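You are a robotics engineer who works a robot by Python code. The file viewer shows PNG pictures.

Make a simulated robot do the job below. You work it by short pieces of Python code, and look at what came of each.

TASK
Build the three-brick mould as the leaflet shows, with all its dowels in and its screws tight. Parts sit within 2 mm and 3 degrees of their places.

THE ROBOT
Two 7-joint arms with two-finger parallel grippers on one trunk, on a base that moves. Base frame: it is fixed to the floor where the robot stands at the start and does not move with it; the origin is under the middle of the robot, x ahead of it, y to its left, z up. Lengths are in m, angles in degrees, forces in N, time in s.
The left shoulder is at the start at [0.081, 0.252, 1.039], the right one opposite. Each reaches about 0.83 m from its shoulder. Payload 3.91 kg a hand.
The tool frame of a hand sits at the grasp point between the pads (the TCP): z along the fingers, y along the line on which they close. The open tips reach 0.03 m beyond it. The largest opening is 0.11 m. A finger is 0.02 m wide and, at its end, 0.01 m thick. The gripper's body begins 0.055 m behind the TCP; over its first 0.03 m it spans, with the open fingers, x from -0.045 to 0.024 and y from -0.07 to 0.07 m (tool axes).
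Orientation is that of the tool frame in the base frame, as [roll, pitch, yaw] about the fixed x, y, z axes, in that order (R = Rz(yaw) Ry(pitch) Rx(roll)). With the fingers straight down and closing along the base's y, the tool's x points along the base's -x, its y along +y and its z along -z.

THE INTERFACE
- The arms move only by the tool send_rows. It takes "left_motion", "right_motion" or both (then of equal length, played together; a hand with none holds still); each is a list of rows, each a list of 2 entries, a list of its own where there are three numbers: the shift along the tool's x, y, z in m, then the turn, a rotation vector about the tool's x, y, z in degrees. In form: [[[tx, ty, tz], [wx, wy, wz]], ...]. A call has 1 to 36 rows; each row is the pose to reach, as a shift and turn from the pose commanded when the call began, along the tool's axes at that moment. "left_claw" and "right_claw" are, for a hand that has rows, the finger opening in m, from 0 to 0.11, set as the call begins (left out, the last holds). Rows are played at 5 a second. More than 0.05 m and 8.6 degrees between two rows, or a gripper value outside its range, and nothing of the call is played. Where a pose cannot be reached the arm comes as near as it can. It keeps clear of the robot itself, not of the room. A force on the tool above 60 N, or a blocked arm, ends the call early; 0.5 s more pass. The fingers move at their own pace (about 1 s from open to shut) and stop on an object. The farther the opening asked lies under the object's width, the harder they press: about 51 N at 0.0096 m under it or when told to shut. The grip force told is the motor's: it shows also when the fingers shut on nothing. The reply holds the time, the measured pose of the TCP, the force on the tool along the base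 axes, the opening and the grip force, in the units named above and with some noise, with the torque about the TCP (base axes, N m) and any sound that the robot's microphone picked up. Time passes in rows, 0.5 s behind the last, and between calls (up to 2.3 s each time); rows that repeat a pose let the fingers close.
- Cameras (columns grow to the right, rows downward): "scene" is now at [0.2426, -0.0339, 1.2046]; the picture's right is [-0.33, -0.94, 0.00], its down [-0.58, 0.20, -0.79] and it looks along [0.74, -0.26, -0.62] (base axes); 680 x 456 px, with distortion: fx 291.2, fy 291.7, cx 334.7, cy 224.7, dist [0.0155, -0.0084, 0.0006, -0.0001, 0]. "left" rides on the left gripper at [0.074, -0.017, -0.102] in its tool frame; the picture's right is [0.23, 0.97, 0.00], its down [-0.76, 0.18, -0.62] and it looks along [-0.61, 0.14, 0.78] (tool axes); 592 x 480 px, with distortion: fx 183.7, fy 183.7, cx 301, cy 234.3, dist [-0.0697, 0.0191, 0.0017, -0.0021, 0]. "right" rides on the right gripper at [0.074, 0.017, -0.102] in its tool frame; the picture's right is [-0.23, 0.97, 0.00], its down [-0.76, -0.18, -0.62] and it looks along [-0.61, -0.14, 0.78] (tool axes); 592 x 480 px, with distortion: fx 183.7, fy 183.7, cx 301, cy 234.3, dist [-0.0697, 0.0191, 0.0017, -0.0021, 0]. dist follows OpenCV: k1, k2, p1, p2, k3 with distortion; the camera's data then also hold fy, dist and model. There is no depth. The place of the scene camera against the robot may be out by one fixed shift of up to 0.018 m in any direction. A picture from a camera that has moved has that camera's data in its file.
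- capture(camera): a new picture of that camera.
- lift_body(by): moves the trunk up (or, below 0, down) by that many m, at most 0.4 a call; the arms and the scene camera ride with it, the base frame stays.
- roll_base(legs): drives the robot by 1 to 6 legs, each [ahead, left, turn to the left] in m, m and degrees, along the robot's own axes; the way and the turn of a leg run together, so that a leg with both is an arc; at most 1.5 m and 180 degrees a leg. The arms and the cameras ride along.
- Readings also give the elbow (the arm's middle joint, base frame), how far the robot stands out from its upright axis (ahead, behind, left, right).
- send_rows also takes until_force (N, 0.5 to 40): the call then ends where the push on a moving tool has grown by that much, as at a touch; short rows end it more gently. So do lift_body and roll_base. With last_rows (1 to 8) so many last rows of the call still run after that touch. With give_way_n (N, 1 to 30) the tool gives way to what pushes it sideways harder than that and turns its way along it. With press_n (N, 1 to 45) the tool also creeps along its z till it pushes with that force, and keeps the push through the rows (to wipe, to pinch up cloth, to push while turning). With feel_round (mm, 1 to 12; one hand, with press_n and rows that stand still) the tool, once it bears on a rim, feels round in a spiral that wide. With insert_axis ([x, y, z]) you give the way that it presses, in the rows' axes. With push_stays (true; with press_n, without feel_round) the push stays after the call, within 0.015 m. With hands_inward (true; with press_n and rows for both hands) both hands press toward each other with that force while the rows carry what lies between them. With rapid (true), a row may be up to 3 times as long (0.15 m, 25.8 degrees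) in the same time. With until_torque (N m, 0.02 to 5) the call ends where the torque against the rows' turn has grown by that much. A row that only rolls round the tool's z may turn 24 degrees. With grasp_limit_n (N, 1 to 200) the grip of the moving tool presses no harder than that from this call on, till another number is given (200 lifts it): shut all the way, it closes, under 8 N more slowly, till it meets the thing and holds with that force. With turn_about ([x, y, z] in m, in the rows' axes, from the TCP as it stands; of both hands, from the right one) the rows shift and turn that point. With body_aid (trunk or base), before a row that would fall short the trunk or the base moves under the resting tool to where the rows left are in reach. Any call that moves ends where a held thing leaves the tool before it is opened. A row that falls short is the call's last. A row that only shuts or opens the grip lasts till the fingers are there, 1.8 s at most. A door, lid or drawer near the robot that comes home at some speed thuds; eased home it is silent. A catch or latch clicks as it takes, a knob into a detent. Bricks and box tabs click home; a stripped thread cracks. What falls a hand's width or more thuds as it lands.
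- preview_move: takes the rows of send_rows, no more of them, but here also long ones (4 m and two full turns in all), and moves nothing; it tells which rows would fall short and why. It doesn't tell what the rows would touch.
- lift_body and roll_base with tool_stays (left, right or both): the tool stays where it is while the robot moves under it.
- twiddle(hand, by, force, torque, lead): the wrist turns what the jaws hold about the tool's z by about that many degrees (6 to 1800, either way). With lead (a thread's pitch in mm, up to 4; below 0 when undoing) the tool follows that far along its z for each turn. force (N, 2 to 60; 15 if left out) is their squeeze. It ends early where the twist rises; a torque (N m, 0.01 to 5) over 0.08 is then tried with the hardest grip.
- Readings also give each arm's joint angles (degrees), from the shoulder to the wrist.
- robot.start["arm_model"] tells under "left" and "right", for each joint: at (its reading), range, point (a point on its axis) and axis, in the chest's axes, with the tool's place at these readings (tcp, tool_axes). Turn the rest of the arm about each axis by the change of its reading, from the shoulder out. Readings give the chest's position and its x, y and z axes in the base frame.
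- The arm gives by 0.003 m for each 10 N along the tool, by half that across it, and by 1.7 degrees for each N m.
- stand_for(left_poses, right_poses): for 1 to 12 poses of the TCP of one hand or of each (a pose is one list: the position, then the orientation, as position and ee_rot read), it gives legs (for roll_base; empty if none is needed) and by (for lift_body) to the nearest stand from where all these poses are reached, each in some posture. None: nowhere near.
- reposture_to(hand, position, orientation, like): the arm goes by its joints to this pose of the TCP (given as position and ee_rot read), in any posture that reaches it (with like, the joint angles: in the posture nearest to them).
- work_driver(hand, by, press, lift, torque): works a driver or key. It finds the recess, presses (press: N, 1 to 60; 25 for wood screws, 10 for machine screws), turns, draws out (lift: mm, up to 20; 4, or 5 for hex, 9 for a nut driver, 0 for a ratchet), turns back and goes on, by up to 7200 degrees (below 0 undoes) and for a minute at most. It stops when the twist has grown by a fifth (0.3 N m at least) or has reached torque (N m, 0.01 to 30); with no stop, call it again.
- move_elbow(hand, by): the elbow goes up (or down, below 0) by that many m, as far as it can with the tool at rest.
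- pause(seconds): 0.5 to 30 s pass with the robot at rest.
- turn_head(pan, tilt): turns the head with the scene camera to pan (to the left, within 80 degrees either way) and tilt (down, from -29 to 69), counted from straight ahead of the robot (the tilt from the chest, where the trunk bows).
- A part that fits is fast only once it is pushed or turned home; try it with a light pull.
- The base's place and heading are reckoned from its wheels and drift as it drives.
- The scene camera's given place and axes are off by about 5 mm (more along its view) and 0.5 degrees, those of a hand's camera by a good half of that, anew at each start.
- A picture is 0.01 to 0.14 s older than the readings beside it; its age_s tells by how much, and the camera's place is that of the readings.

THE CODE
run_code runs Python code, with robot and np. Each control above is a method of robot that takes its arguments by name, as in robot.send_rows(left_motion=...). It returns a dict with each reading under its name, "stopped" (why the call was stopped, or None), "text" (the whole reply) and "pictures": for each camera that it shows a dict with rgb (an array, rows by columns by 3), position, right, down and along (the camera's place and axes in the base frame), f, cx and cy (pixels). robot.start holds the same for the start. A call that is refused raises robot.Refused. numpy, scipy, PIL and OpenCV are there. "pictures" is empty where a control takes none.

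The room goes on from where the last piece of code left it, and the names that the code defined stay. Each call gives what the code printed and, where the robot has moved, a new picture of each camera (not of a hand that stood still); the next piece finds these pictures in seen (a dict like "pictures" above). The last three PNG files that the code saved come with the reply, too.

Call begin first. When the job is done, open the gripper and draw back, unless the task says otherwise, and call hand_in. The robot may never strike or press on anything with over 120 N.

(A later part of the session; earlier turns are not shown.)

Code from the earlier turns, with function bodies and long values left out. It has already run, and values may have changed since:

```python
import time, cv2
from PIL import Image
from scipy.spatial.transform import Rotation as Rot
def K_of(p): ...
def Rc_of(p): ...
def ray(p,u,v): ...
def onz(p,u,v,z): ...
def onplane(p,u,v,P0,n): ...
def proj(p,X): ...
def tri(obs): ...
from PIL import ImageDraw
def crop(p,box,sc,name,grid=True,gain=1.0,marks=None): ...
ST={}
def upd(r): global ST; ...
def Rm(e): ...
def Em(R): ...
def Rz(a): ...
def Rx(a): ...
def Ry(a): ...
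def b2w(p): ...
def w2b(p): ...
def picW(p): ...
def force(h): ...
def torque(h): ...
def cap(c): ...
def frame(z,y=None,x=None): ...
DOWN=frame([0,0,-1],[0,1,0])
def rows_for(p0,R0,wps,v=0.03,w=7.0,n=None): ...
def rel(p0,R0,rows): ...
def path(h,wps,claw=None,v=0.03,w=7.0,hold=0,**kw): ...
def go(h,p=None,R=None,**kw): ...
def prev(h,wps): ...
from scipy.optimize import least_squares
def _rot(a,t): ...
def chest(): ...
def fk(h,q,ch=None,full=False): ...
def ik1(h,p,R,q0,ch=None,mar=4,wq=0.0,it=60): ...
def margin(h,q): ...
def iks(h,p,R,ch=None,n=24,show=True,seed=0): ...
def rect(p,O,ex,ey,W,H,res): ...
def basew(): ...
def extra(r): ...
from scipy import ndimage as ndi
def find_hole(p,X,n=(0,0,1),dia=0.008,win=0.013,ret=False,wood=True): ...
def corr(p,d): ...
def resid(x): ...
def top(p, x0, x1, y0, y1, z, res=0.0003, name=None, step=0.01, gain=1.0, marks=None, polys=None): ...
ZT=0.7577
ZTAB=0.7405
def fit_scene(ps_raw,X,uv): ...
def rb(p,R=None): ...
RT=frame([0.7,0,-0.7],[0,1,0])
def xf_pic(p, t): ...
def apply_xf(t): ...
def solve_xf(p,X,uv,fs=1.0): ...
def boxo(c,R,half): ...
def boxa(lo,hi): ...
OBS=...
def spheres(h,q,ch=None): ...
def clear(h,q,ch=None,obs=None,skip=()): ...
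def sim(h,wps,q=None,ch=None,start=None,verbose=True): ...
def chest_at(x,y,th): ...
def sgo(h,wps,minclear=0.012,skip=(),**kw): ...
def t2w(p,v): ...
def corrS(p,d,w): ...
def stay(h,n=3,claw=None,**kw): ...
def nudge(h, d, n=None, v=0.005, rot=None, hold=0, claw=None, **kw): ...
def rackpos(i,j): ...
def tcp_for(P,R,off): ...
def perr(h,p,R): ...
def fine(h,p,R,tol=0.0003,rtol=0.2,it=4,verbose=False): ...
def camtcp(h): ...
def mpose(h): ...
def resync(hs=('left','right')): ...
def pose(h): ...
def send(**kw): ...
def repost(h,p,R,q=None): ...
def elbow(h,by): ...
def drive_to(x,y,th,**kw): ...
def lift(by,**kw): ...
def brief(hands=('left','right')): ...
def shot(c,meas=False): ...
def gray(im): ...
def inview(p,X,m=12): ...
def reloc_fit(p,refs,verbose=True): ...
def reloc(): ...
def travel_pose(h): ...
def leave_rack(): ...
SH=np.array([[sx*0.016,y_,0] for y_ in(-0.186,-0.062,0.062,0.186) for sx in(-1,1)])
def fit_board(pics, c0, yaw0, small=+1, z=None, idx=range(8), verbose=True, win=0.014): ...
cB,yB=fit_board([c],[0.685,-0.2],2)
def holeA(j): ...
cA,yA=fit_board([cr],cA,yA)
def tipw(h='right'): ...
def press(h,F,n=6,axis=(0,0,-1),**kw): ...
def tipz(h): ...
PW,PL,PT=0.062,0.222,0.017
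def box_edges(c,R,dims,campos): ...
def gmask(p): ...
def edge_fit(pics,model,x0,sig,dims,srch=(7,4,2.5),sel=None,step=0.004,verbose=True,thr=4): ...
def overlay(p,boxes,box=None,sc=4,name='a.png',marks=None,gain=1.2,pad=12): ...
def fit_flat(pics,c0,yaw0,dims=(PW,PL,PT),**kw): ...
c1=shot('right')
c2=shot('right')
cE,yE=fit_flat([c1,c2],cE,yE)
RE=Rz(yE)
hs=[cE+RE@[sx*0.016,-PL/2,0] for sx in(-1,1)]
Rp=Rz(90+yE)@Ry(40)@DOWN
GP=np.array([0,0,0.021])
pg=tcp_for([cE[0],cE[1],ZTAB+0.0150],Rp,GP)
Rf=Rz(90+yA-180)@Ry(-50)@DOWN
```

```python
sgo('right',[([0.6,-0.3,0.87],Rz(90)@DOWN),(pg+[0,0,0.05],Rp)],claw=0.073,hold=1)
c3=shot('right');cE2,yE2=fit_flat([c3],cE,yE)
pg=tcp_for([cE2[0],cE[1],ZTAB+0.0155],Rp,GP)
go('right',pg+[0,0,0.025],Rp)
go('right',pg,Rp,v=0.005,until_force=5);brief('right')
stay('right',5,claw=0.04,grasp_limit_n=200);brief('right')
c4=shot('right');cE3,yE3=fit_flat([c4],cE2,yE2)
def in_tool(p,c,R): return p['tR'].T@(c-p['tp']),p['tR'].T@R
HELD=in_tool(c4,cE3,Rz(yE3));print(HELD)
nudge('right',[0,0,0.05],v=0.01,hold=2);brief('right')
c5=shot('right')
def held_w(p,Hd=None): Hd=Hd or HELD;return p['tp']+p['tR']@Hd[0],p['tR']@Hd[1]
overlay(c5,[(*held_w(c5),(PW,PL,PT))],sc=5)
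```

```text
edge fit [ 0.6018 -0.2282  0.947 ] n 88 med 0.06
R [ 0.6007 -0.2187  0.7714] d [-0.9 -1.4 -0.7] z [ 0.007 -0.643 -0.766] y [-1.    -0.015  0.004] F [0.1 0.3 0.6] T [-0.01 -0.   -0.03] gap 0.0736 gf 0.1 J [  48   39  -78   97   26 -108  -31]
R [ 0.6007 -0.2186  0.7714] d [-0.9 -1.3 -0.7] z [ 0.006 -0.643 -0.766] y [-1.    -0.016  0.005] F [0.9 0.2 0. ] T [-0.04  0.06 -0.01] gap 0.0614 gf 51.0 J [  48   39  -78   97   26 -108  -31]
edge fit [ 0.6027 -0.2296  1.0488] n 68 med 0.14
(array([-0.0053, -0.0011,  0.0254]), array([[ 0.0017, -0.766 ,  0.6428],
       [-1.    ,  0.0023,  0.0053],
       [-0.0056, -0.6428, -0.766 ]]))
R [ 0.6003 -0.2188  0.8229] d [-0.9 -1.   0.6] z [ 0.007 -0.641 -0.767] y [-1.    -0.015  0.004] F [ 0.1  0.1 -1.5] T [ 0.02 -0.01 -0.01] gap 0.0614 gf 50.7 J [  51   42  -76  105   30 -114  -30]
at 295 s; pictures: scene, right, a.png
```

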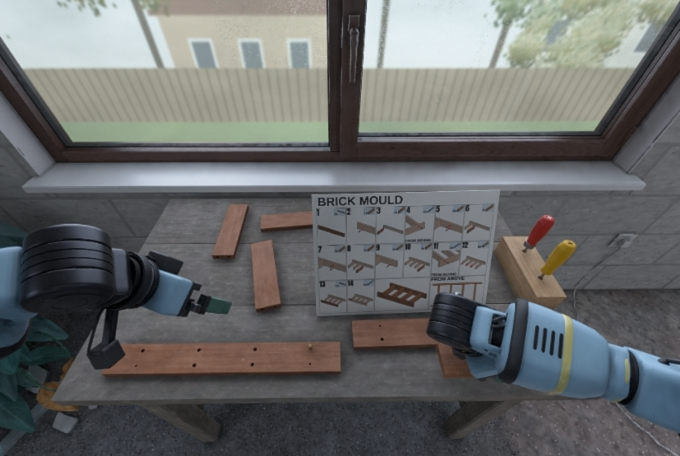

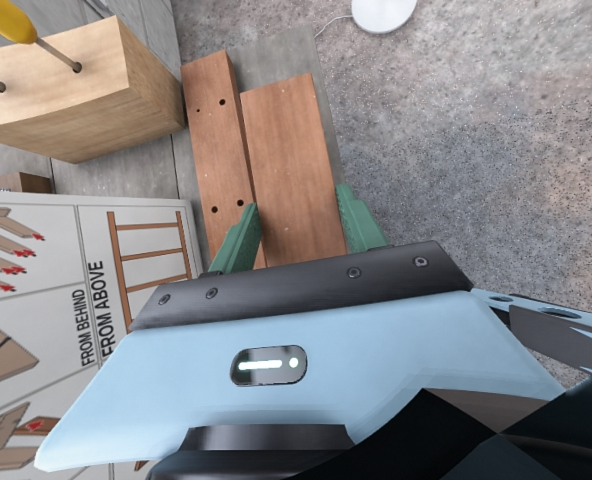

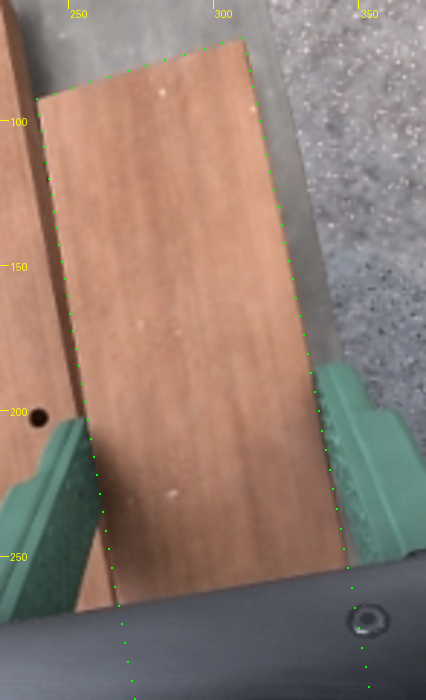

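```python
def tool_for(c,Rpiece,Hd=None):
    Hd=Hd or HELD;R=Rpiece@Hd[1].T;return np.array(c)-R@Hd[0],R
def jointA(k): return cA+Rz(yA)@[0,[0.186,0.062,-0.062,-0.186][k],0]
J=jointA(0);Rup=Rz(yA-180)@Rx(90)
wp=[tool_for([0.6,-0.2,0.86],Rx(30)),tool_for([0.6,-0.1,0.93],Rx(75)),tool_for([0.615,0.1,0.93],Rup),tool_for(J+[0,0,PL/2+0.04],Rup)]
sgo('right',wp,v=0.02,w=6,hold=2);brief('right')
RV=Rz(-90)@Ry(-35)@DOWN
sgo('left',[([0.63,0.30,0.90],Rz(-70)@Ry(-25)@DOWN),([0.62,0.235,0.81],RV)],claw=0.11,hold=2)
cr=shot('right');cl=shot('left')
```

```text
R [0.6224 0.1236 0.9213] d [ 1.1 -0.8  0.2] z [-0.015  0.765 -0.644] y [-1.    -0.021 -0.002] F [-0.4  0.8 -2. ] T [-0.01 -0.   -0.01] gap 0.0614 gf 51.0 J [ 44  25 -55 107  70 -61 -36]
at 303 s; pictures: scene, right, left
```

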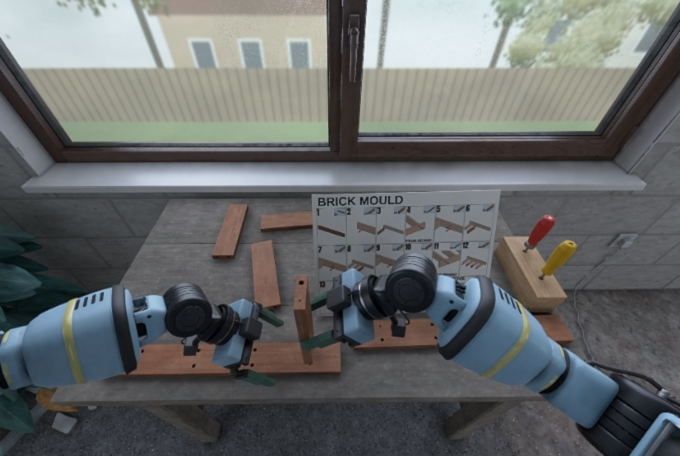

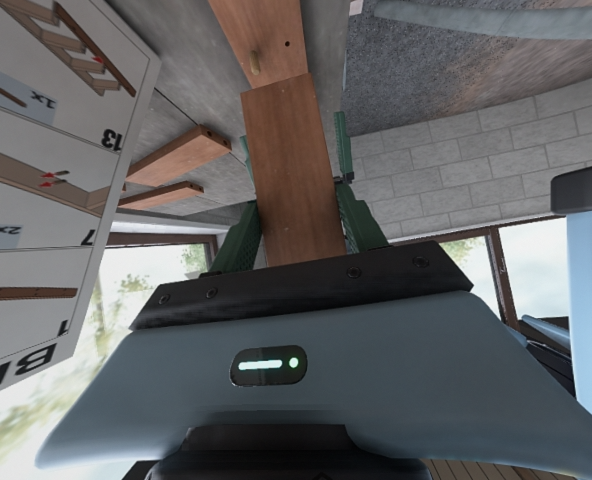

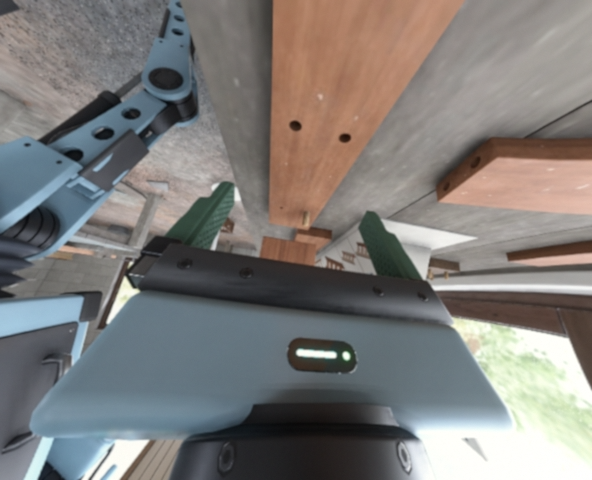

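```python
SD=(0.062,0.503,PT)
def fit_side(pics,c0,yaw0,sel=None,**kw):
    md=lambda x:(np.array([x[0],x[1],ZT-PT/2]),Rz(x[2]))
    x=edge_fit(pics,md,[c0[0],c0[1],yaw0],[0.004,0.004,0.5],SD,sel=sel,**kw);return np.array([x[0],x[1],ZT]),x[2]
def fit_held(pics,ph,Hd=None,sig=(0.002,0.001,0.001,0.7,0.5,0.3),**kw):
    # pose of the held piece: shifts in the piece's axes, turns about its centre
    c0,R0=held_w(ph,Hd)
    md=lambda x:(c0+R0@x[:3],R0@Rot.from_rotvec(np.radians(x[3:])).as_matrix())
    x=edge_fit(pics,md,np.zeros(6),sig,(PW,PL,PT),**kw);return md(x)
c_r,y_r=fit_side([cr],cA,yA,sel=lambda P:P[1]>0.15,srch=(5,3,2))
f_=find_hole(cr,holeA(7),dia=0.0047);print('screw hole',f_['P'],holeA(7))
c_l,y_l=fit_board([cl],cA,yA,idx=[4,5,7])
pc,pR=fit_held([cr],cr,sel=lambda P:P[1]<0,srch=(3,2))
print('bottom centre',pc+pR@[0,-PL/2,0],'J',J,np.degrees(Rot.from_matrix(pR@Rup.T).as_rotvec()))
mk=[holeA(6),holeA(6)+[0,0,0.018],holeA(7)]
a=overlay(cr,[(pc,pR,(PW,PL,PT)),(cA-[0,0,PT/2],Rz(yA),SD)],box=(205,0,335,120),sc=6,marks=mk)
b=overlay(cl,[(pc,pR,(PW,PL,PT)),(cA-[0,0,PT/2],Rz(yA),SD)],box=(250,180,340,270),sc=8,marks=mk)
Image.fromarray(np.hstack([np.array(a),np.array(b)])).save('a.png')
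```

```text
edge fit [  0.6189   0.3336 180.9309] n 34 med 0.11
screw hole [0.6059 0.1456 0.7577] [0.6054 0.1474 0.7577]
board [0.6172 0.3342 0.7577] yaw 181.20 n 2 rms 0.02
edge fit [-0.0004  0.0002  0.0004 -0.0113 -0.0266  0.0155] n 53 med 0.11
bottom centre [0.6221 0.1467 0.798 ] J [0.6214 0.1477 0.7577] [-0.1052 -0.2791 -0.046 ]
at 303 s; pictures: a.png
```

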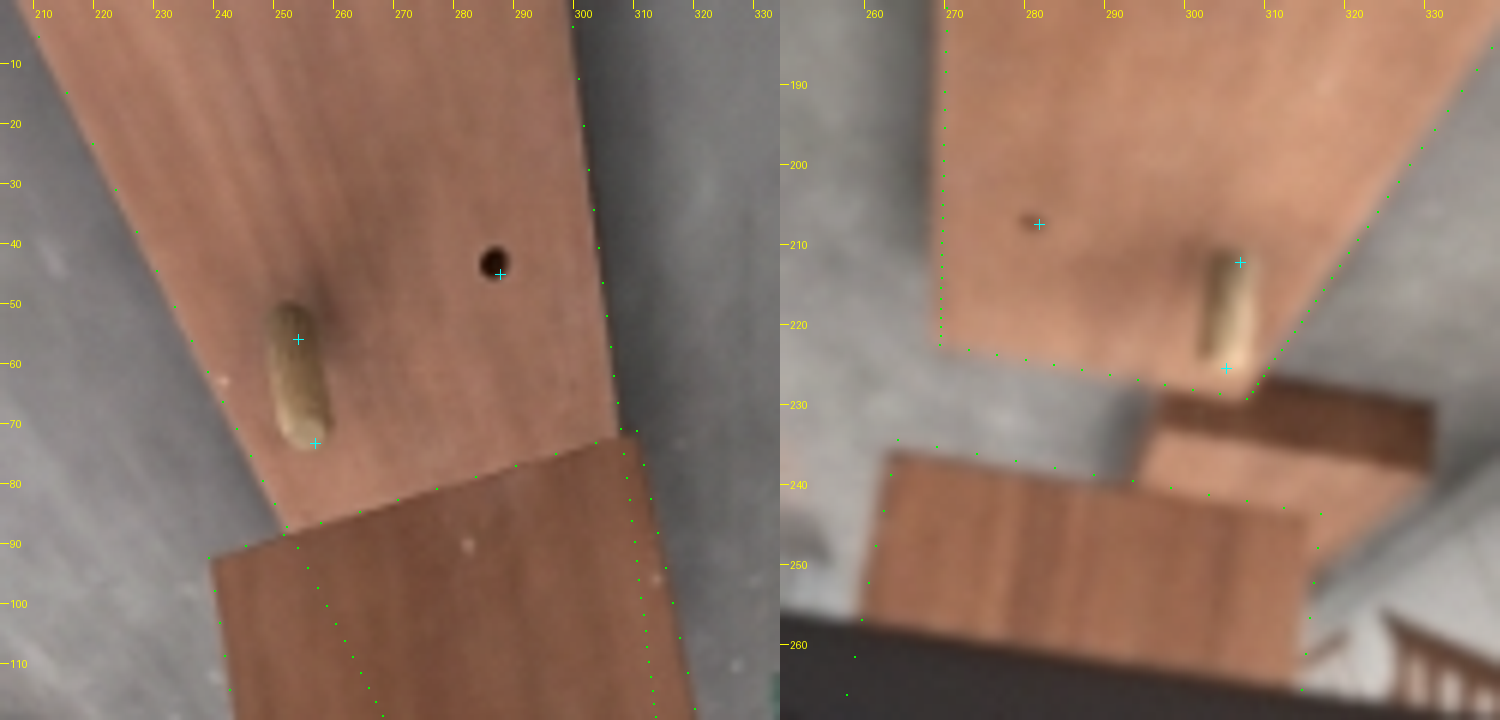

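```python
HELD=in_tool(cr,pc,pR)
cA=cA+(f_['P']-holeA(7));J=jointA(0)
def bottom(h): p,R=mpose(h);return p+R@(HELD[0]+HELD[1]@[0,-PL/2,0])
go('right',*tool_for(J+[0,0,PL/2+0.022],Rup),v=0.008,hold=1)
cr=shot('right');f_=find_hole(cr,holeA(7),dia=0.0047,wood=False);print(None if f_ is None else (f_['P']-holeA(7))*1000)
nudge('right',[0,0,-0.014],n=14,until_force=4);print((bottom('right')-J)*1000);brief('right')
cr2=shot('right');cl=shot('left')
a=crop(cr,(215,40,325,120),5,'a.png');b=crop(cr2,(215,40,325,120),5,'a.png');c_=crop(cl,(255,190,335,240),8,'a.png')
Image.fromarray(np.hstack([np.array(i) for i in(a,b,c_)])).save('a.png')
```

```text
[-0.1202 -0.8757  0.    ]
  >> stopped in row 11 (right hand): the force on the tool changed by as much as was asked; the commanded pose now lies on the row's line, as far along as the tool got
[-0.0949  1.0491 13.298 ]
R [0.6215 0.1238 0.8939] d [0. 0. 0.] z [-0.016  0.769 -0.639] y [-1.    -0.02   0.001] F [-1.1  0.5  1.1] T [-0.01 -0.05 -0.01] gap 0.0614 gf 51.3 J [ 42  25 -56 103  70 -59 -40]
at 307 s; pictures: scene, right, a.png
```

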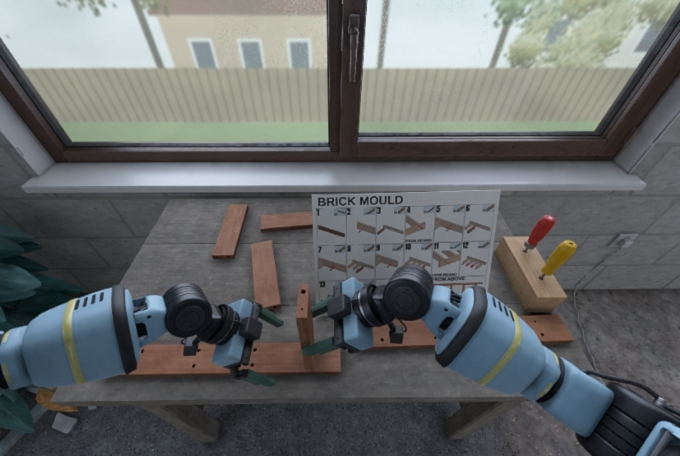

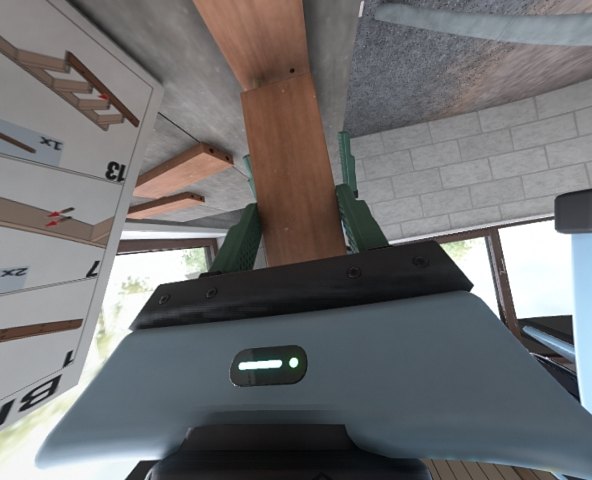

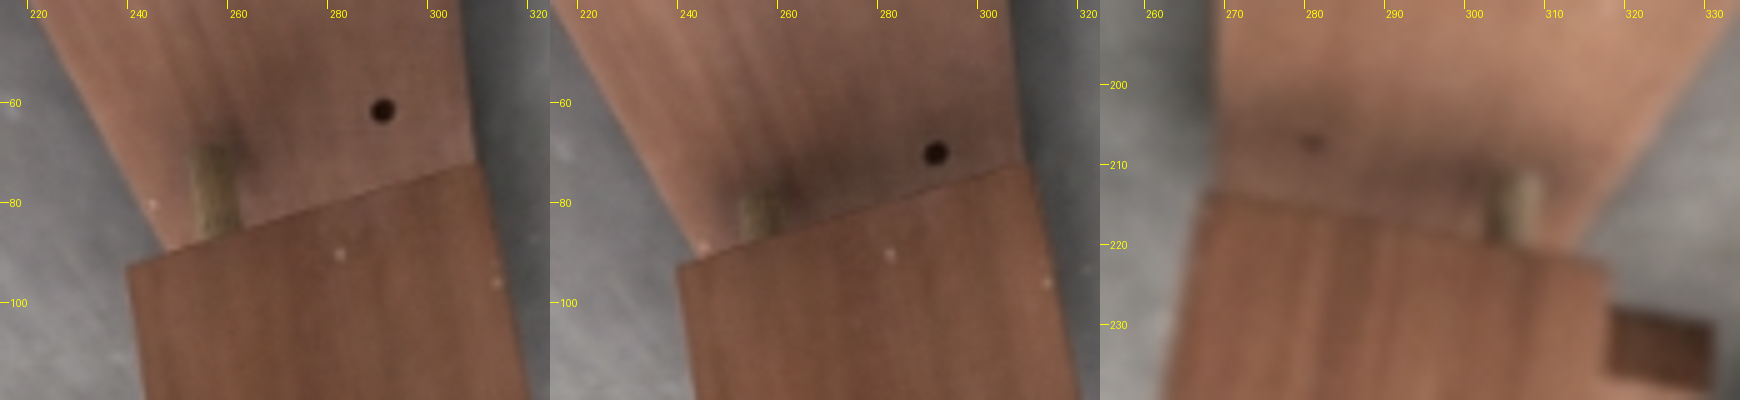

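```python
def push_down(h,zfun,Fmax,step=0.003,n=14,verbose=True,F0=np.zeros(3),zend=None):
    tot=np.zeros(3);log=[]
    for i in range(n):
        F=force(h)-F0;R=pose(h)[1];z=R[:,2]
        lat=np.r_[F[:2],0]*0.00012 if i else np.zeros(3)
        d=np.array([0,0,-min(step,max(0.001,(Fmax-F[2])*0.0004))])+lat
        r=nudge(h,d,n=2,hold=2);tot+=d;F=force(h)-F0;log.append((round(zfun()*1000,1),round(F[2]),round(F[0]),round(F[1])))
        if F[2]>Fmax-2 or r['stopped'] or (zend is not None and zfun()<zend):break
    if verbose:print(log)
    return tot
def unload(h,**kw):
    # bring the commanded pose back to where the tool is
    p,R=mpose(h);return go(h,p,R,v=0.004,hold=1,**kw)
push_down('right',lambda:(bottom('right')-J)[2],38);brief('right')
cr2=shot('right');cl=shot('left')
b=crop(cr2,(215,40,325,120),6,'a.png');c_=crop(cl,(255,185,335,245),8,'a.png')
Image.fromarray(np.hstack([np.array(i) for i in(b,c_)])).save('a.png')
```

```text
[(np.float64(11.9), 4, 0, 0), (np.float64(11.2), 6, -1, -1), (np.float64(10.6), 10, 0, 0), (np.float64(9.0), 14, -2, -1), (np.float64(6.9), 16, -1, -1), (np.float64(7.2), 19, -1, -1), (np.float64(5.0), 23, -2, -2), (np.float64(3.7), 25, -1, -2), (np.float64(1.3), 29, 1, -2), (np.float64(1.3), 31, -3, -1), (np.float64(1.0), 33, -1, -2), (np.float64(-2.1), 35, -3, -2), (np.float64(-1.9), 37, -1, -2)]
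R [0.6205 0.124  0.8776] d [ 0.7  2.  19.3] z [-0.01   0.795 -0.606] y [-1.    -0.017 -0.006] F [-0.8 -1.6 37.1] T [0.75 0.17 0.  ] gap 0.0614 gf 51.2 J [ 40  25 -56 101  72 -55 -45]
at 319 s; pictures: scene, right, a.png
```

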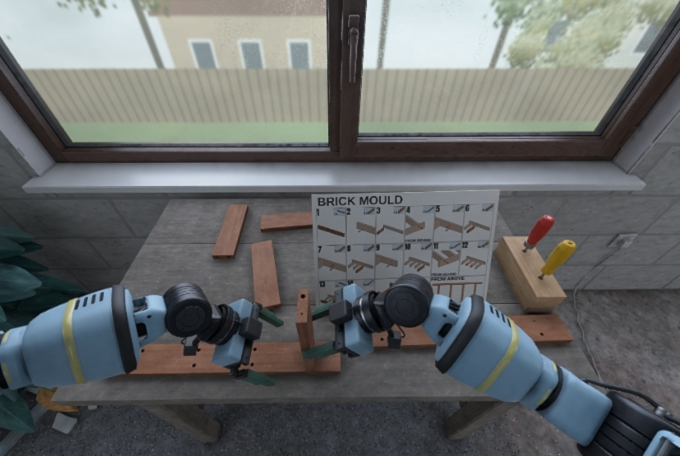

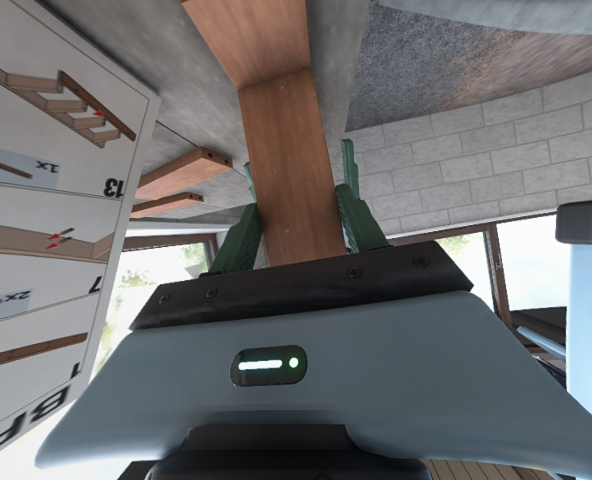

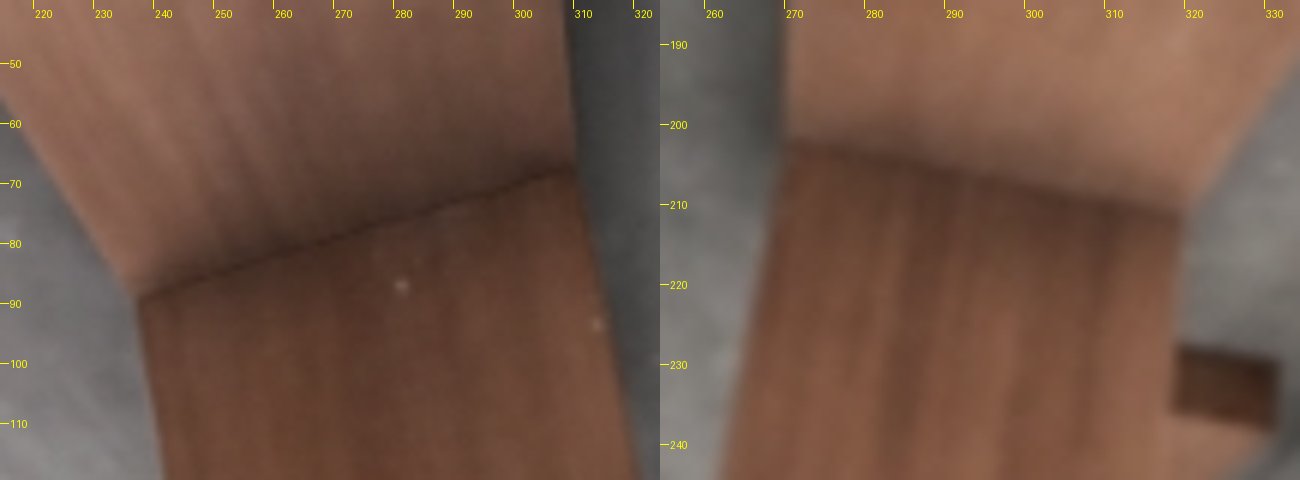

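```python
def relax(h,F0=np.zeros(3),n=8,target=2.0):
    for i in range(n):
        F=force(h)-F0
        if np.linalg.norm(F)<target+1.5:break
        d=F*np.array([0.00015,0.00015,0.00038]);d*=min(1,0.008/np.linalg.norm(d))
        nudge(h,d,n=3,hold=2)
    resync([h])
relax('right');brief('right')
stay('right',4,claw=0.085)
p,R=pose('right');go('right',p-R[:,2]*0.06,R,v=0.01)
OBS['E1']=boxo(J+[0,0,PL/2],Rup,[PW/2,PL/2,PT/2])
ZP=ZT+PL
Rpush=Rz(90)@Ry(-10)@DOWN
sgo('right',[([0.622,0.06,1.02],Rz(90)@Ry(-30)@DOWN),(tcp_for([J[0]+0.008,J[1],ZP+0.015],Rpush,[0,0,0.03]),Rpush)],claw=0.0,hold=2)
Rpush=Rz(90)@DOWN
go('right',tcp_for([J[0]+0.008,J[1],ZP+0.008],Rpush,[0,0,0.03]),Rpush,hold=1)
nudge('right',[0,0,-0.014],n=10,until_force=4);print('touch',(tipz('right')-ZP)*1000)
push_down('right',lambda:tipz('right')-ZP,48,step=0.005);relax('right')
nudge('right',[0,0,0.03],v=0.01);brief('right')
```

```text
R [0.6201 0.1237 0.8785] d [0. 0. 0.] z [-0.016  0.776 -0.631] y [-1.    -0.021 -0.001] F [1.4 2.5 1.6] T [ 0.41 -0.17 -0.07] gap 0.0614 gf 51.1 J [ 41  25 -56 102  70 -57 -43]
  >> stopped in row 9 (right hand): the force on the tool changed by as much as was asked; the commanded pose now lies on the row's line, as far along as the tool got
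touch -2.5988120010637106
[(np.float64(-2.7), 12, 0, -1), (np.float64(-2.7), 20, -1, -2), (np.float64(-2.1), 32, 0, -3), (np.float64(-2.3), 43, 1, -3), (np.float64(-2.3), 47, -1, -3)]
R [0.6296 0.1447 1.0352] d [ 1.  -1.  -1.9] z [-0.    -0.007 -1.   ] y [-1.  0.  0.] F [ 0.1 -0.6 -0.8] T [ 0.01  0.   -0.02] gap 0.0001 gf 36.3 J [  90    6  -81   97   79 -100   -1]
at 340 s; pictures: scene, right
```

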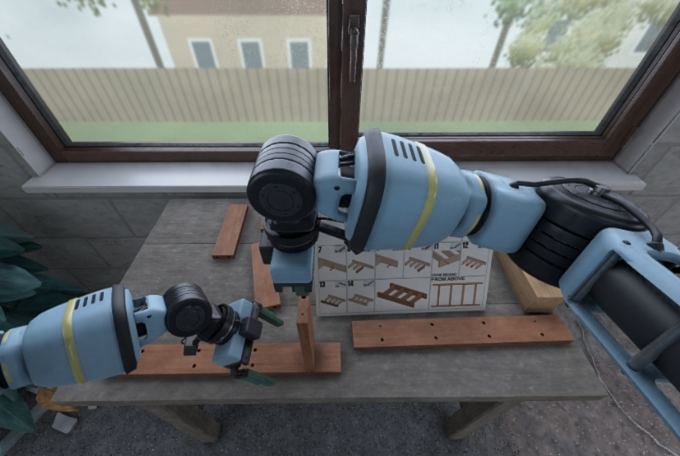

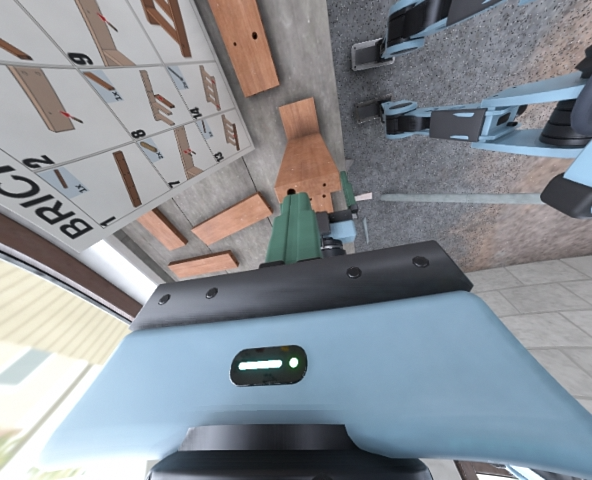

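```python
PI=[]
sgo('right',[([0.62,0.06,1.03],Rz(90)@Ry(-15)@DOWN)],claw=0.11,hold=1);PI.append(shot('right'))
sgo('right',[([0.62,0.07,0.86],Rz(90)@Ry(-25)@DOWN)],hold=1);PI.append(shot('right'))
sgo('right',[([0.57,0.075,0.82],Rz(45)@Ry(-30)@DOWN)],hold=1);PI.append(shot('right'))
sgo('right',[([0.54,0.12,0.83],Rz(5)@Ry(-25)@DOWN)],hold=1);PI.append(shot('right'))
def check_joint(p,k,L=0.220,sel=None):
    cs,ys=fit_side([p],cA,yA,sel=lambda P:abs(P[1]-[0.186,0.062,-0.062,-0.186][k])>0.012 and P[1]*np.sign(1.5-k)>0.0,srch=(4,2.5,1.5),verbose=False)
    Jk=cs+Rz(ys)@[0,[0.186,0.062,-0.062,-0.186][k],0];R0=Rz(ys-180)@Rx(90)
    def md(x):
        R=Rot.from_rotvec(np.radians(x[3:])).as_matrix()@R0;return Jk+x[:3]+R@[0,L/2,0],R
    x=edge_fit([p],md,np.zeros(6),[0.002,0.002,0.0003,0.5,0.5,2],(PW,L,PT),srch=(4,2.5,1.5),sel=sel,verbose=False);print('side',cs,round(ys,2),'piece d',np.round(x[:3]*1000,2),'rot',np.round(x[3:],2))
    return [(cs-[0,0,PT/2],Rz(ys),SD),(*md(x),(PW,L,PT))]
bx=[check_joint(p,0) for p in PI]
Jp=jointA(0);ims=[]
for p,b in zip(PI[1:],bx[1:]):
    u,v=proj(p,Jp)[0].astype(int);ims.append(np.array(overlay(p,b,box=(u-55,v-55,u+55,v+55),sc=5)))
Image.fromarray(np.hstack(ims)).save('a.png')
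```

```text
side [0.6134 0.3303 0.7577] 182.38 piece d [ 1.2   1.21 -0.07] rot [ 0.02 -0.38 -0.82]
side [0.6115 0.3328 0.7577] 182.75 piece d [ 1.24 -0.12 -0.02] rot [-0.02 -0.26 -0.34]
side [0.6168 0.3308 0.7577] 181.06 piece d [-0.04 -0.24  0.02] rot [-0.03  0.02  1.05]
side [0.6173 0.3309 0.7577] 180.99 piece d [-0.01  1.02  0.06] rot [ 0.05 -0.01  0.59]
at 347 s; pictures: scene, right, a.png
```

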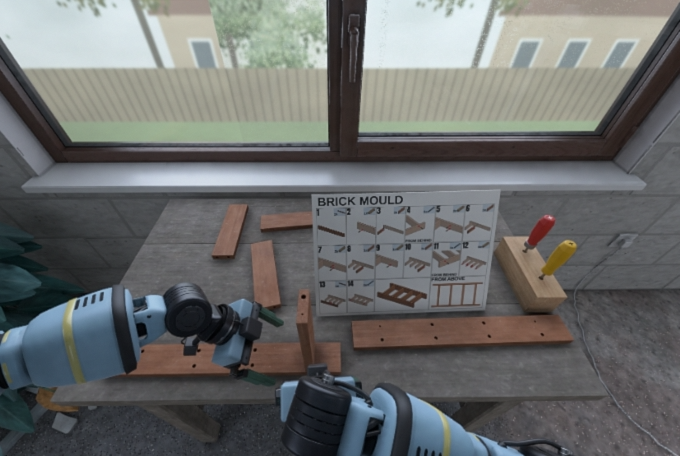

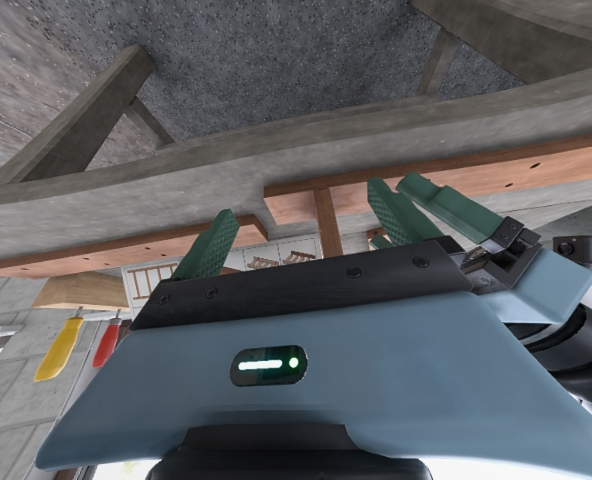

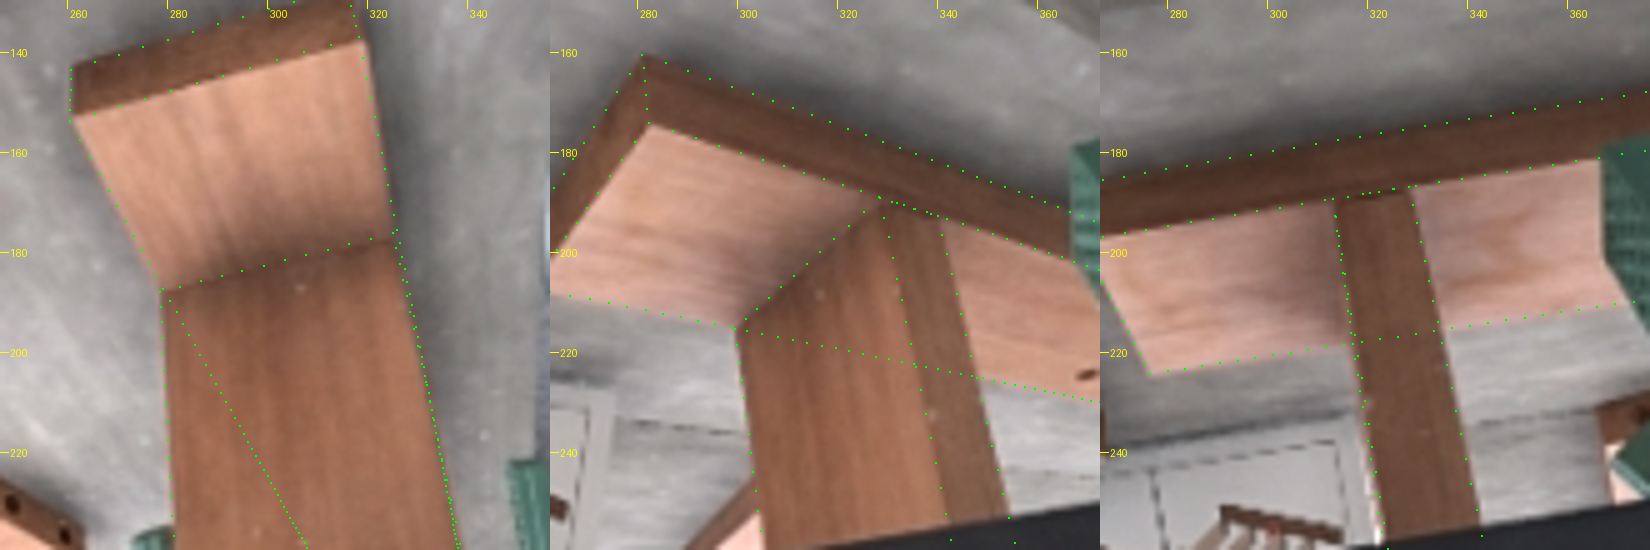

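```python
def tuck(h,via=None,claw=None,**kw):
    sg=1 if h=='left' else -1
    wps=(via or [])+[rb([0.47,sg*0.26,1.11],RT)]
    sgo(h,wps,claw=claw,**kw)
    ez=b2w(ST[h+'_elbow'])[2]
    if abs(ez-1.1)>0.06: elbow(h,1.1-ez)
def goto_rack(y,x=0.635,th=88):
    b=basew()
    if b[1]>-0.3: drive_to(0.24,-0.35,0)
    drive_to(0.33,-0.62,35);drive_to(0.52,-0.78,72)
    try: reloc()
    except RuntimeError as e: print(e)
    if y>-0.72: drive_to(0.58,-0.74,84)
    drive_to(x,y,th);p=reloc();print('at',basew());return p
def drive_to(x,y,th,**kw):
    b=basew(); dth=(th-b[2]+180)%360-180; d=Rz(-b[2])@np.array([x-b[0],y-b[1],0]);t=np.radians(dth)
    l=np.linalg.solve(np.array([[np.sin(t),-(1-np.cos(t))],[1-np.cos(t),np.sin(t)]])/t,d[:2]) if abs(t)>1e-4 else d[:2]
    r=upd(robot.roll_base(legs=[[float(l[0]),float(l[1]),float(dth)]],**kw));extra(r);resync()
    if r['stopped']: raise RuntimeError('drive stopped: %s'%r['stopped'])
    return r
tuck('right',[([0.56,0.0,0.88],Rz(20)@Ry(-20)@DOWN),([0.62,-0.12,1.0],Ry(-25)@DOWN)],claw=0.03)
tuck('left',[([0.62,0.33,0.9],Rz(-60)@Ry(-25)@DOWN),([0.66,0.38,1.02],Rz(-10)@Ry(-30)@DOWN)])
brief();print(ST['stands out'])
p=goto_rack(-0.83)
```

```text
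L [0.7212 0.3588 1.1095] d [0. 0. 0.] z [ 0.707  0.001 -0.707] y [0.002 1.    0.004] F [0.6 0.1 1. ] T [ 0.02 -0.   -0.01] gap 0.1095 gf 0.0 J [ 58  51 -39 131  38 -94  54]
R [ 0.7203 -0.158   1.1092] d [ 0.3  0.3 -0.1] z [ 0.71  -0.001 -0.705] y [0.003 1.    0.001] F [ 1.2 -0.5 -0.1] T [-0.01 -0.01  0.  ] gap 0.0304 gf 0.0 J [ 55  48 -35 132  37 -96  52]
[0.5, 0.28, 0.574, 0.567]
reloc shift [0.  7.5] rot 0.38 inl 27 / 27 med 0.17
reloc shift [-0.4  1.5] rot 0.07 inl 29 / 29 med 0.14
at [ 0.6336 -0.8273 88.2272]
at 369 s; pictures: scene, right, left
```

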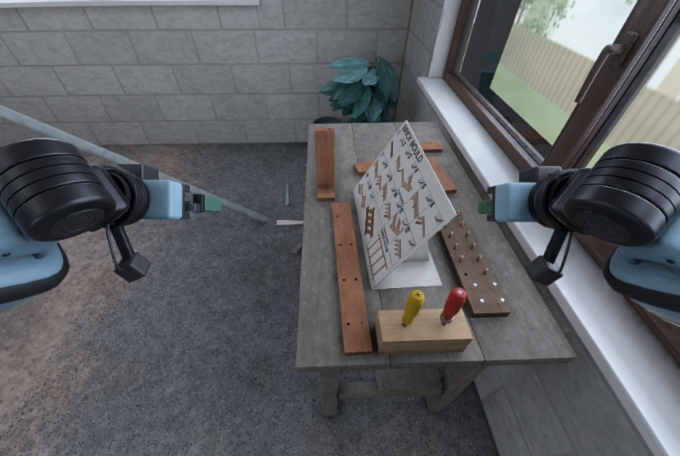

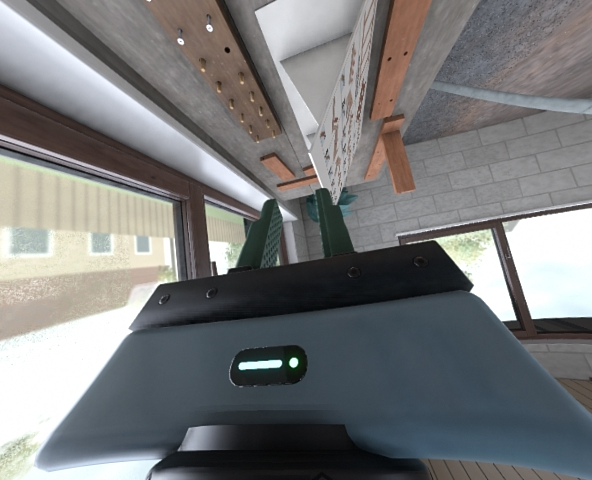

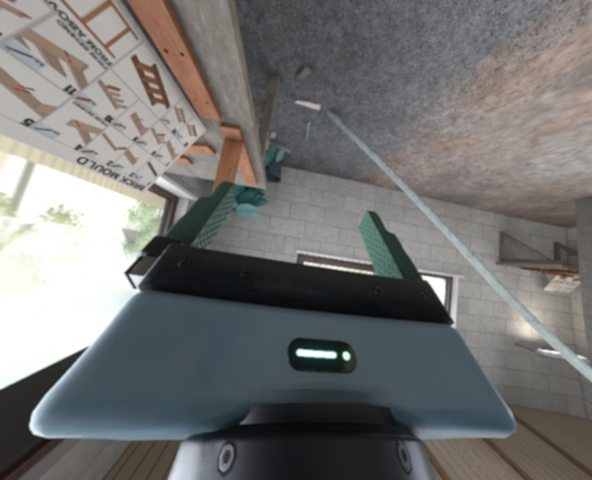

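```python
def find_head(p,X,dia=0.0085,win=0.012,ret=False):
    res=0.0002;a=np.array([0,-1.,0]);b=np.array([-1.,0,0]);O=np.array(X)-win*(a+b)
    im=rect(p,O,a,b,2*win,2*win,res).astype(float);g=(im[...,2]-im[...,0])/(im.sum(2)+30)
    lo=np.median(g);hi=np.percentile(g,96);m=ndi.binary_fill_holes(g>(lo+hi)/2)
    k=int(dia*0.36/res);yy,xx=np.mgrid[-k:k+1,-k:k+1];m2=ndi.binary_opening(m,np.hypot(xx,yy)<=k)
    lab,n=ndi.label(m2)
    if n==0:return None
    cs=np.array(ndi.center_of_mass(m2,lab,range(1,n+1)));i=np.linalg.norm(cs-win/res,axis=1).argmin();cy,cx=cs[i]
    P=O+cx*res*a+cy*res*b
    return dict(P=P,uv=proj(p,P)[0],d=2*np.sqrt((lab==i+1).sum()/np.pi)*res)
RS=Rz(90)@DOWN
def to_rack(P,R):
    b=basew();sgo('right',[([0.97,b[1]+0.54,1.11],Rz(90)@Ry(-30)@DOWN),([P[0]+0.01,P[1],1.0],R),(P,R)],hold=1,skip=('table',))
S0=rackpos(-1,0)
to_rack([S0[0]+0.005,S0[1]+0.06,0.85],RS);v1=shot('right');brief('right');print(b2w(ST['right_elbow']))
sgo('right',[([S0[0]+0.03,S0[1],0.835],Rz(25)@RS)],hold=1,skip=('table',));v2=shot('right')
sgo('right',[([S0[0],S0[1]-0.0,0.83],RS)],hold=1,skip=('table',));v3=shot('right')
hs=[find_head(v,S0+[0,0,0.022]) for v in(v1,v2,v3)];print([(np.round(h_['P'],4),round(h_['d']*1000,1)) for h_ in hs])
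HD,res_=tri([(v,*h_['uv']) for v,h_ in zip((v1,v2,v3),hs)]);print(HD,res_,S0)
ims=[]
for v in(v1,v2,v3):
    u,w=proj(v,HD)[0].astype(int);ims.append(np.array(crop(v,(u-25,w-30,u+25,w+20),9,'a.png',marks=proj(v,[HD,S0]))))
Image.fromarray(np.hstack(ims)).save('a.png')
```

```text
R [ 1.0051 -0.2368  0.8494] d [ 0.3  1.1 -0.4] z [ 0.002 -0.002 -1.   ] y [-1.    -0.002 -0.002] F [ 0.9 -0.1  0.1] T [0.01 0.01 0.  ] gap 0.0304 gf 0.0 J [ 70  21 -46  34  49 -82   3]
[ 0.9975 -0.5418  1.0991]
[(array([ 1.001 , -0.3   ,  0.7845]), np.float64(8.7)), (array([ 1.0056, -0.2937,  0.7845]), np.float64(13.7)), (array([ 1.001 , -0.2997,  0.7845]), np.float64(9.0))]
[ 1.0027 -0.2977  0.7839] [array([-1.17,  3.77]), array([ 4.09, -3.37]), array([-1.22,  2.1 ])] [ 0.9998 -0.2984  0.7625]
at 375 s; pictures: scene, right, a.png
```

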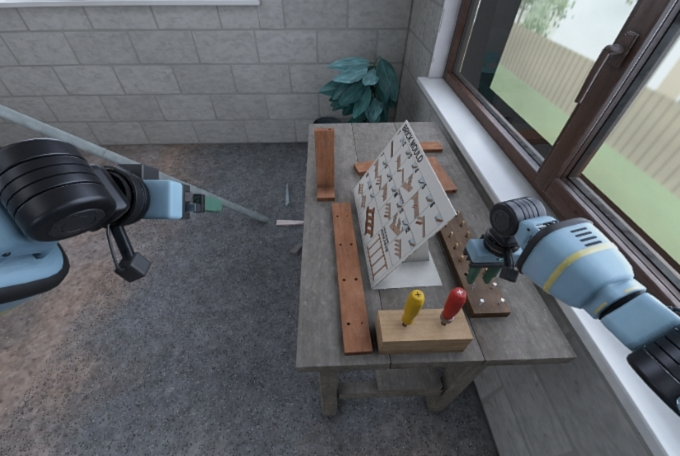

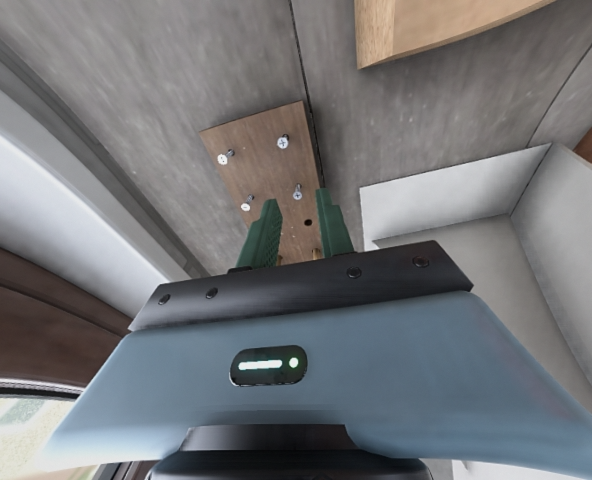

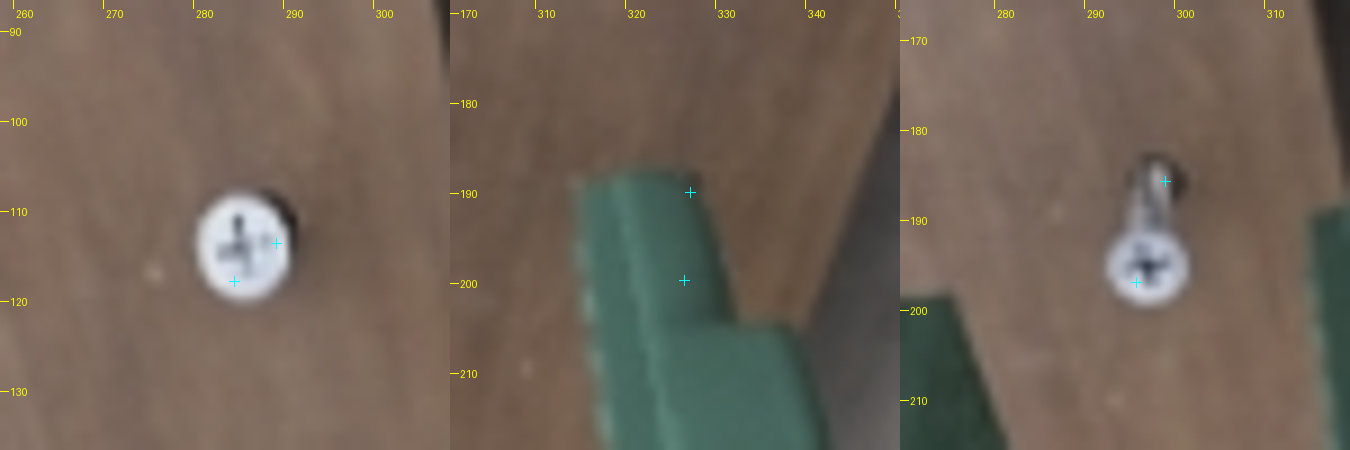

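```python
HD,res_=tri([(v1,*hs[0]['uv']),(v3,*hs[2]['uv'])]);print(HD,res_)
HT=np.array([0,-0.001,0.022])
go('right',tcp_for(hs[2]['P'],RS,HT),RS,v=0.005,until_force=5,claw=0.02);c0=shot('right')
stay('right',5,claw=0.0);brief('right');c1=shot('right')
nudge('right',[0,0,0.04],v=0.004,until_force=8);brief('right');c2=shot('right')
nudge('right',[0.05,0,0.02],v=0.015);c3=shot('right')
mk=[HT+[0,0,l] for l in(0,0.025,0.03,0.035,0.04)]
Image.fromarray(np.hstack([np.array(crop(c_,(275,160,325,220),8,'a.png',gain=1.3,marks=proj(c_,t2w(c_,mk)))) for c_ in(c0,c1,c2,c3)])).save('a.png')
```

```text
[ 1.0009 -0.3001  0.7852] [array([ 0., -0.]), array([-0.,  0.])]
R [ 1.0009 -0.2983  0.8059] d [ 0.9  1.5 -0.6] z [ 0.002  0.    -1.   ] y [-1.    -0.002 -0.002] F [-0.1 -0.6  0. ] T [0.01 0.02 0.02] gap 0.0062 gf 51.5 J [ 56  31 -46  58  50 -83  13]
R [ 1.0005 -0.3     0.8469] d [ 0.4 -0.2  0.3] z [ 0.002  0.    -1.   ] y [-1.    -0.002 -0.002] F [0.1 0.2 0.4] T [-0.   -0.02  0.  ] gap 0.0062 gf 51.0 J [ 58  34 -45  65  51 -89  15]
at 381 s; pictures: scene, right, a.png
```

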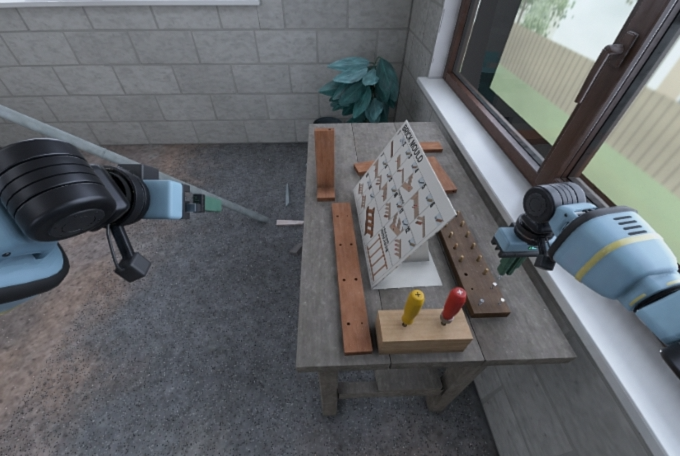

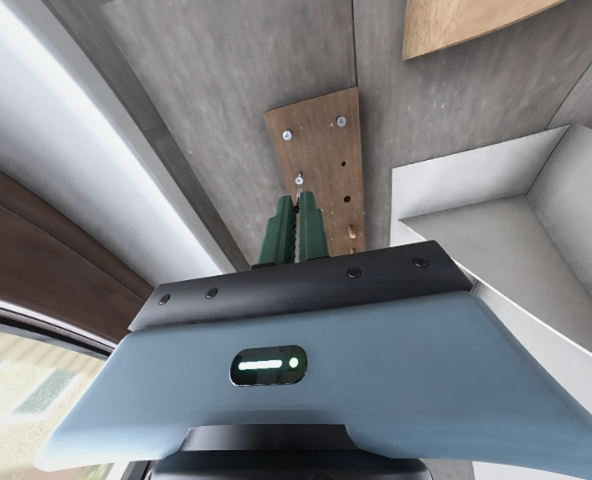

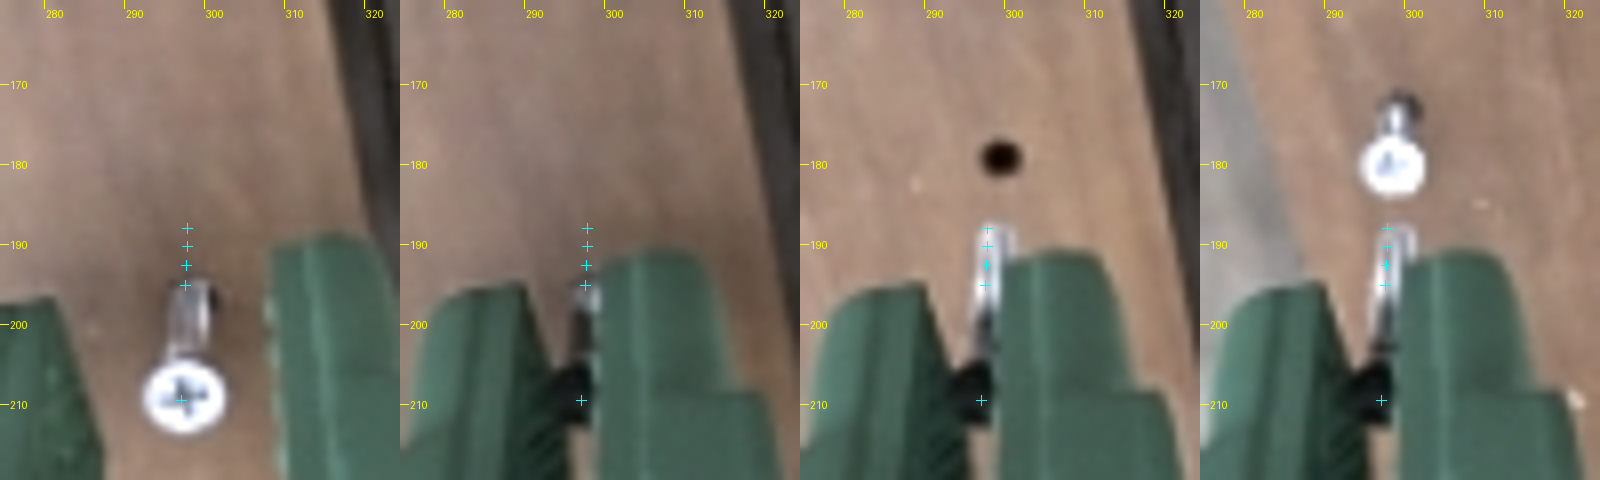

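```python
def leave_rack():
    p,R=pose('right');b=basew()
    sgo('right',[([p[0],max(p[1],b[1]+0.50),max(p[2],0.9)],R),([1.0,b[1]+0.56,1.12],Rz(90)@Ry(-25)@DOWN)],skip=('table',))
    drive_to(0.52,-0.78,72)
    sgo('right',[rb([0.48,-0.27,1.13],RT)])
    drive_to(0.33,-0.62,35)
    drive_to(0.25,-0.35,0)
def goto_front(x,y,th=0):
    drive_to(x,y,th);p=reloc();b=basew()
    if np.hypot(b[0]-x,b[1]-y)>0.025 or abs(b[2]-th)>2.5: drive_to(x,y,th);p=reloc()
    print('at',basew());return p
leave_rack();goto_front(0.26,-0.18)
def holeB(j): return cB+Rz(yB)@SH[j]
H=holeB(1);print(H)
RS=DOWN
sgo('right',[([0.66,-0.42,1.0],Ry(-20)@DOWN),([0.68,H[1],0.86],RS),([H[0],H[1],0.845],RS)],hold=1,minclear=0.005);brief('right')
cr=shot('right');cB,yB=fit_board([cr],cB,yB);H=holeB(1)
sgo('left',[([0.64,-0.1,0.95],Rz(-60)@Ry(-30)@DOWN),([0.66,-0.28,0.83],Rz(-80)@Ry(-45)@DOWN)],hold=1)
cl=shot('left');mk=t2w(cr,[HT+[0,0,l] for l in(0.02,0.03,0.04)]);u,v=proj(cl,mk[1])[0].astype(int)
a=crop(cl,(u-25,v-30,u+25,v+30),10,'a.png',marks=proj(cl,mk));b=crop(cr,(275,160,325,220),10,'a.png',marks=proj(cr,np.vstack([mk,H])))
Image.fromarray(np.hstack([np.array(a),np.array(b)])).save('a.png')
```

```text
reloc shift [  4.6 -10.2] rot -0.87 inl 21 / 22 med 0.10
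at [ 0.2652 -0.1844 -0.9395]
[ 0.708  -0.3868  0.7577]
R [ 0.7093 -0.3857  0.8441] d [ 0.9  0.8 -0.6] z [-0.002  0.002 -1.   ] y [0.002 1.    0.002] F [ 0.4 -0.1  0.4] T [-0.01  0.01 -0.02] gap 0.0062 gf 50.4 J [ 50  31 -54  94  48 -96  46]
board [ 0.6833 -0.2016  0.7577] yaw 2.39 n 5 rms 0.16
at 403 s; pictures: scene, right, left, a.png
```

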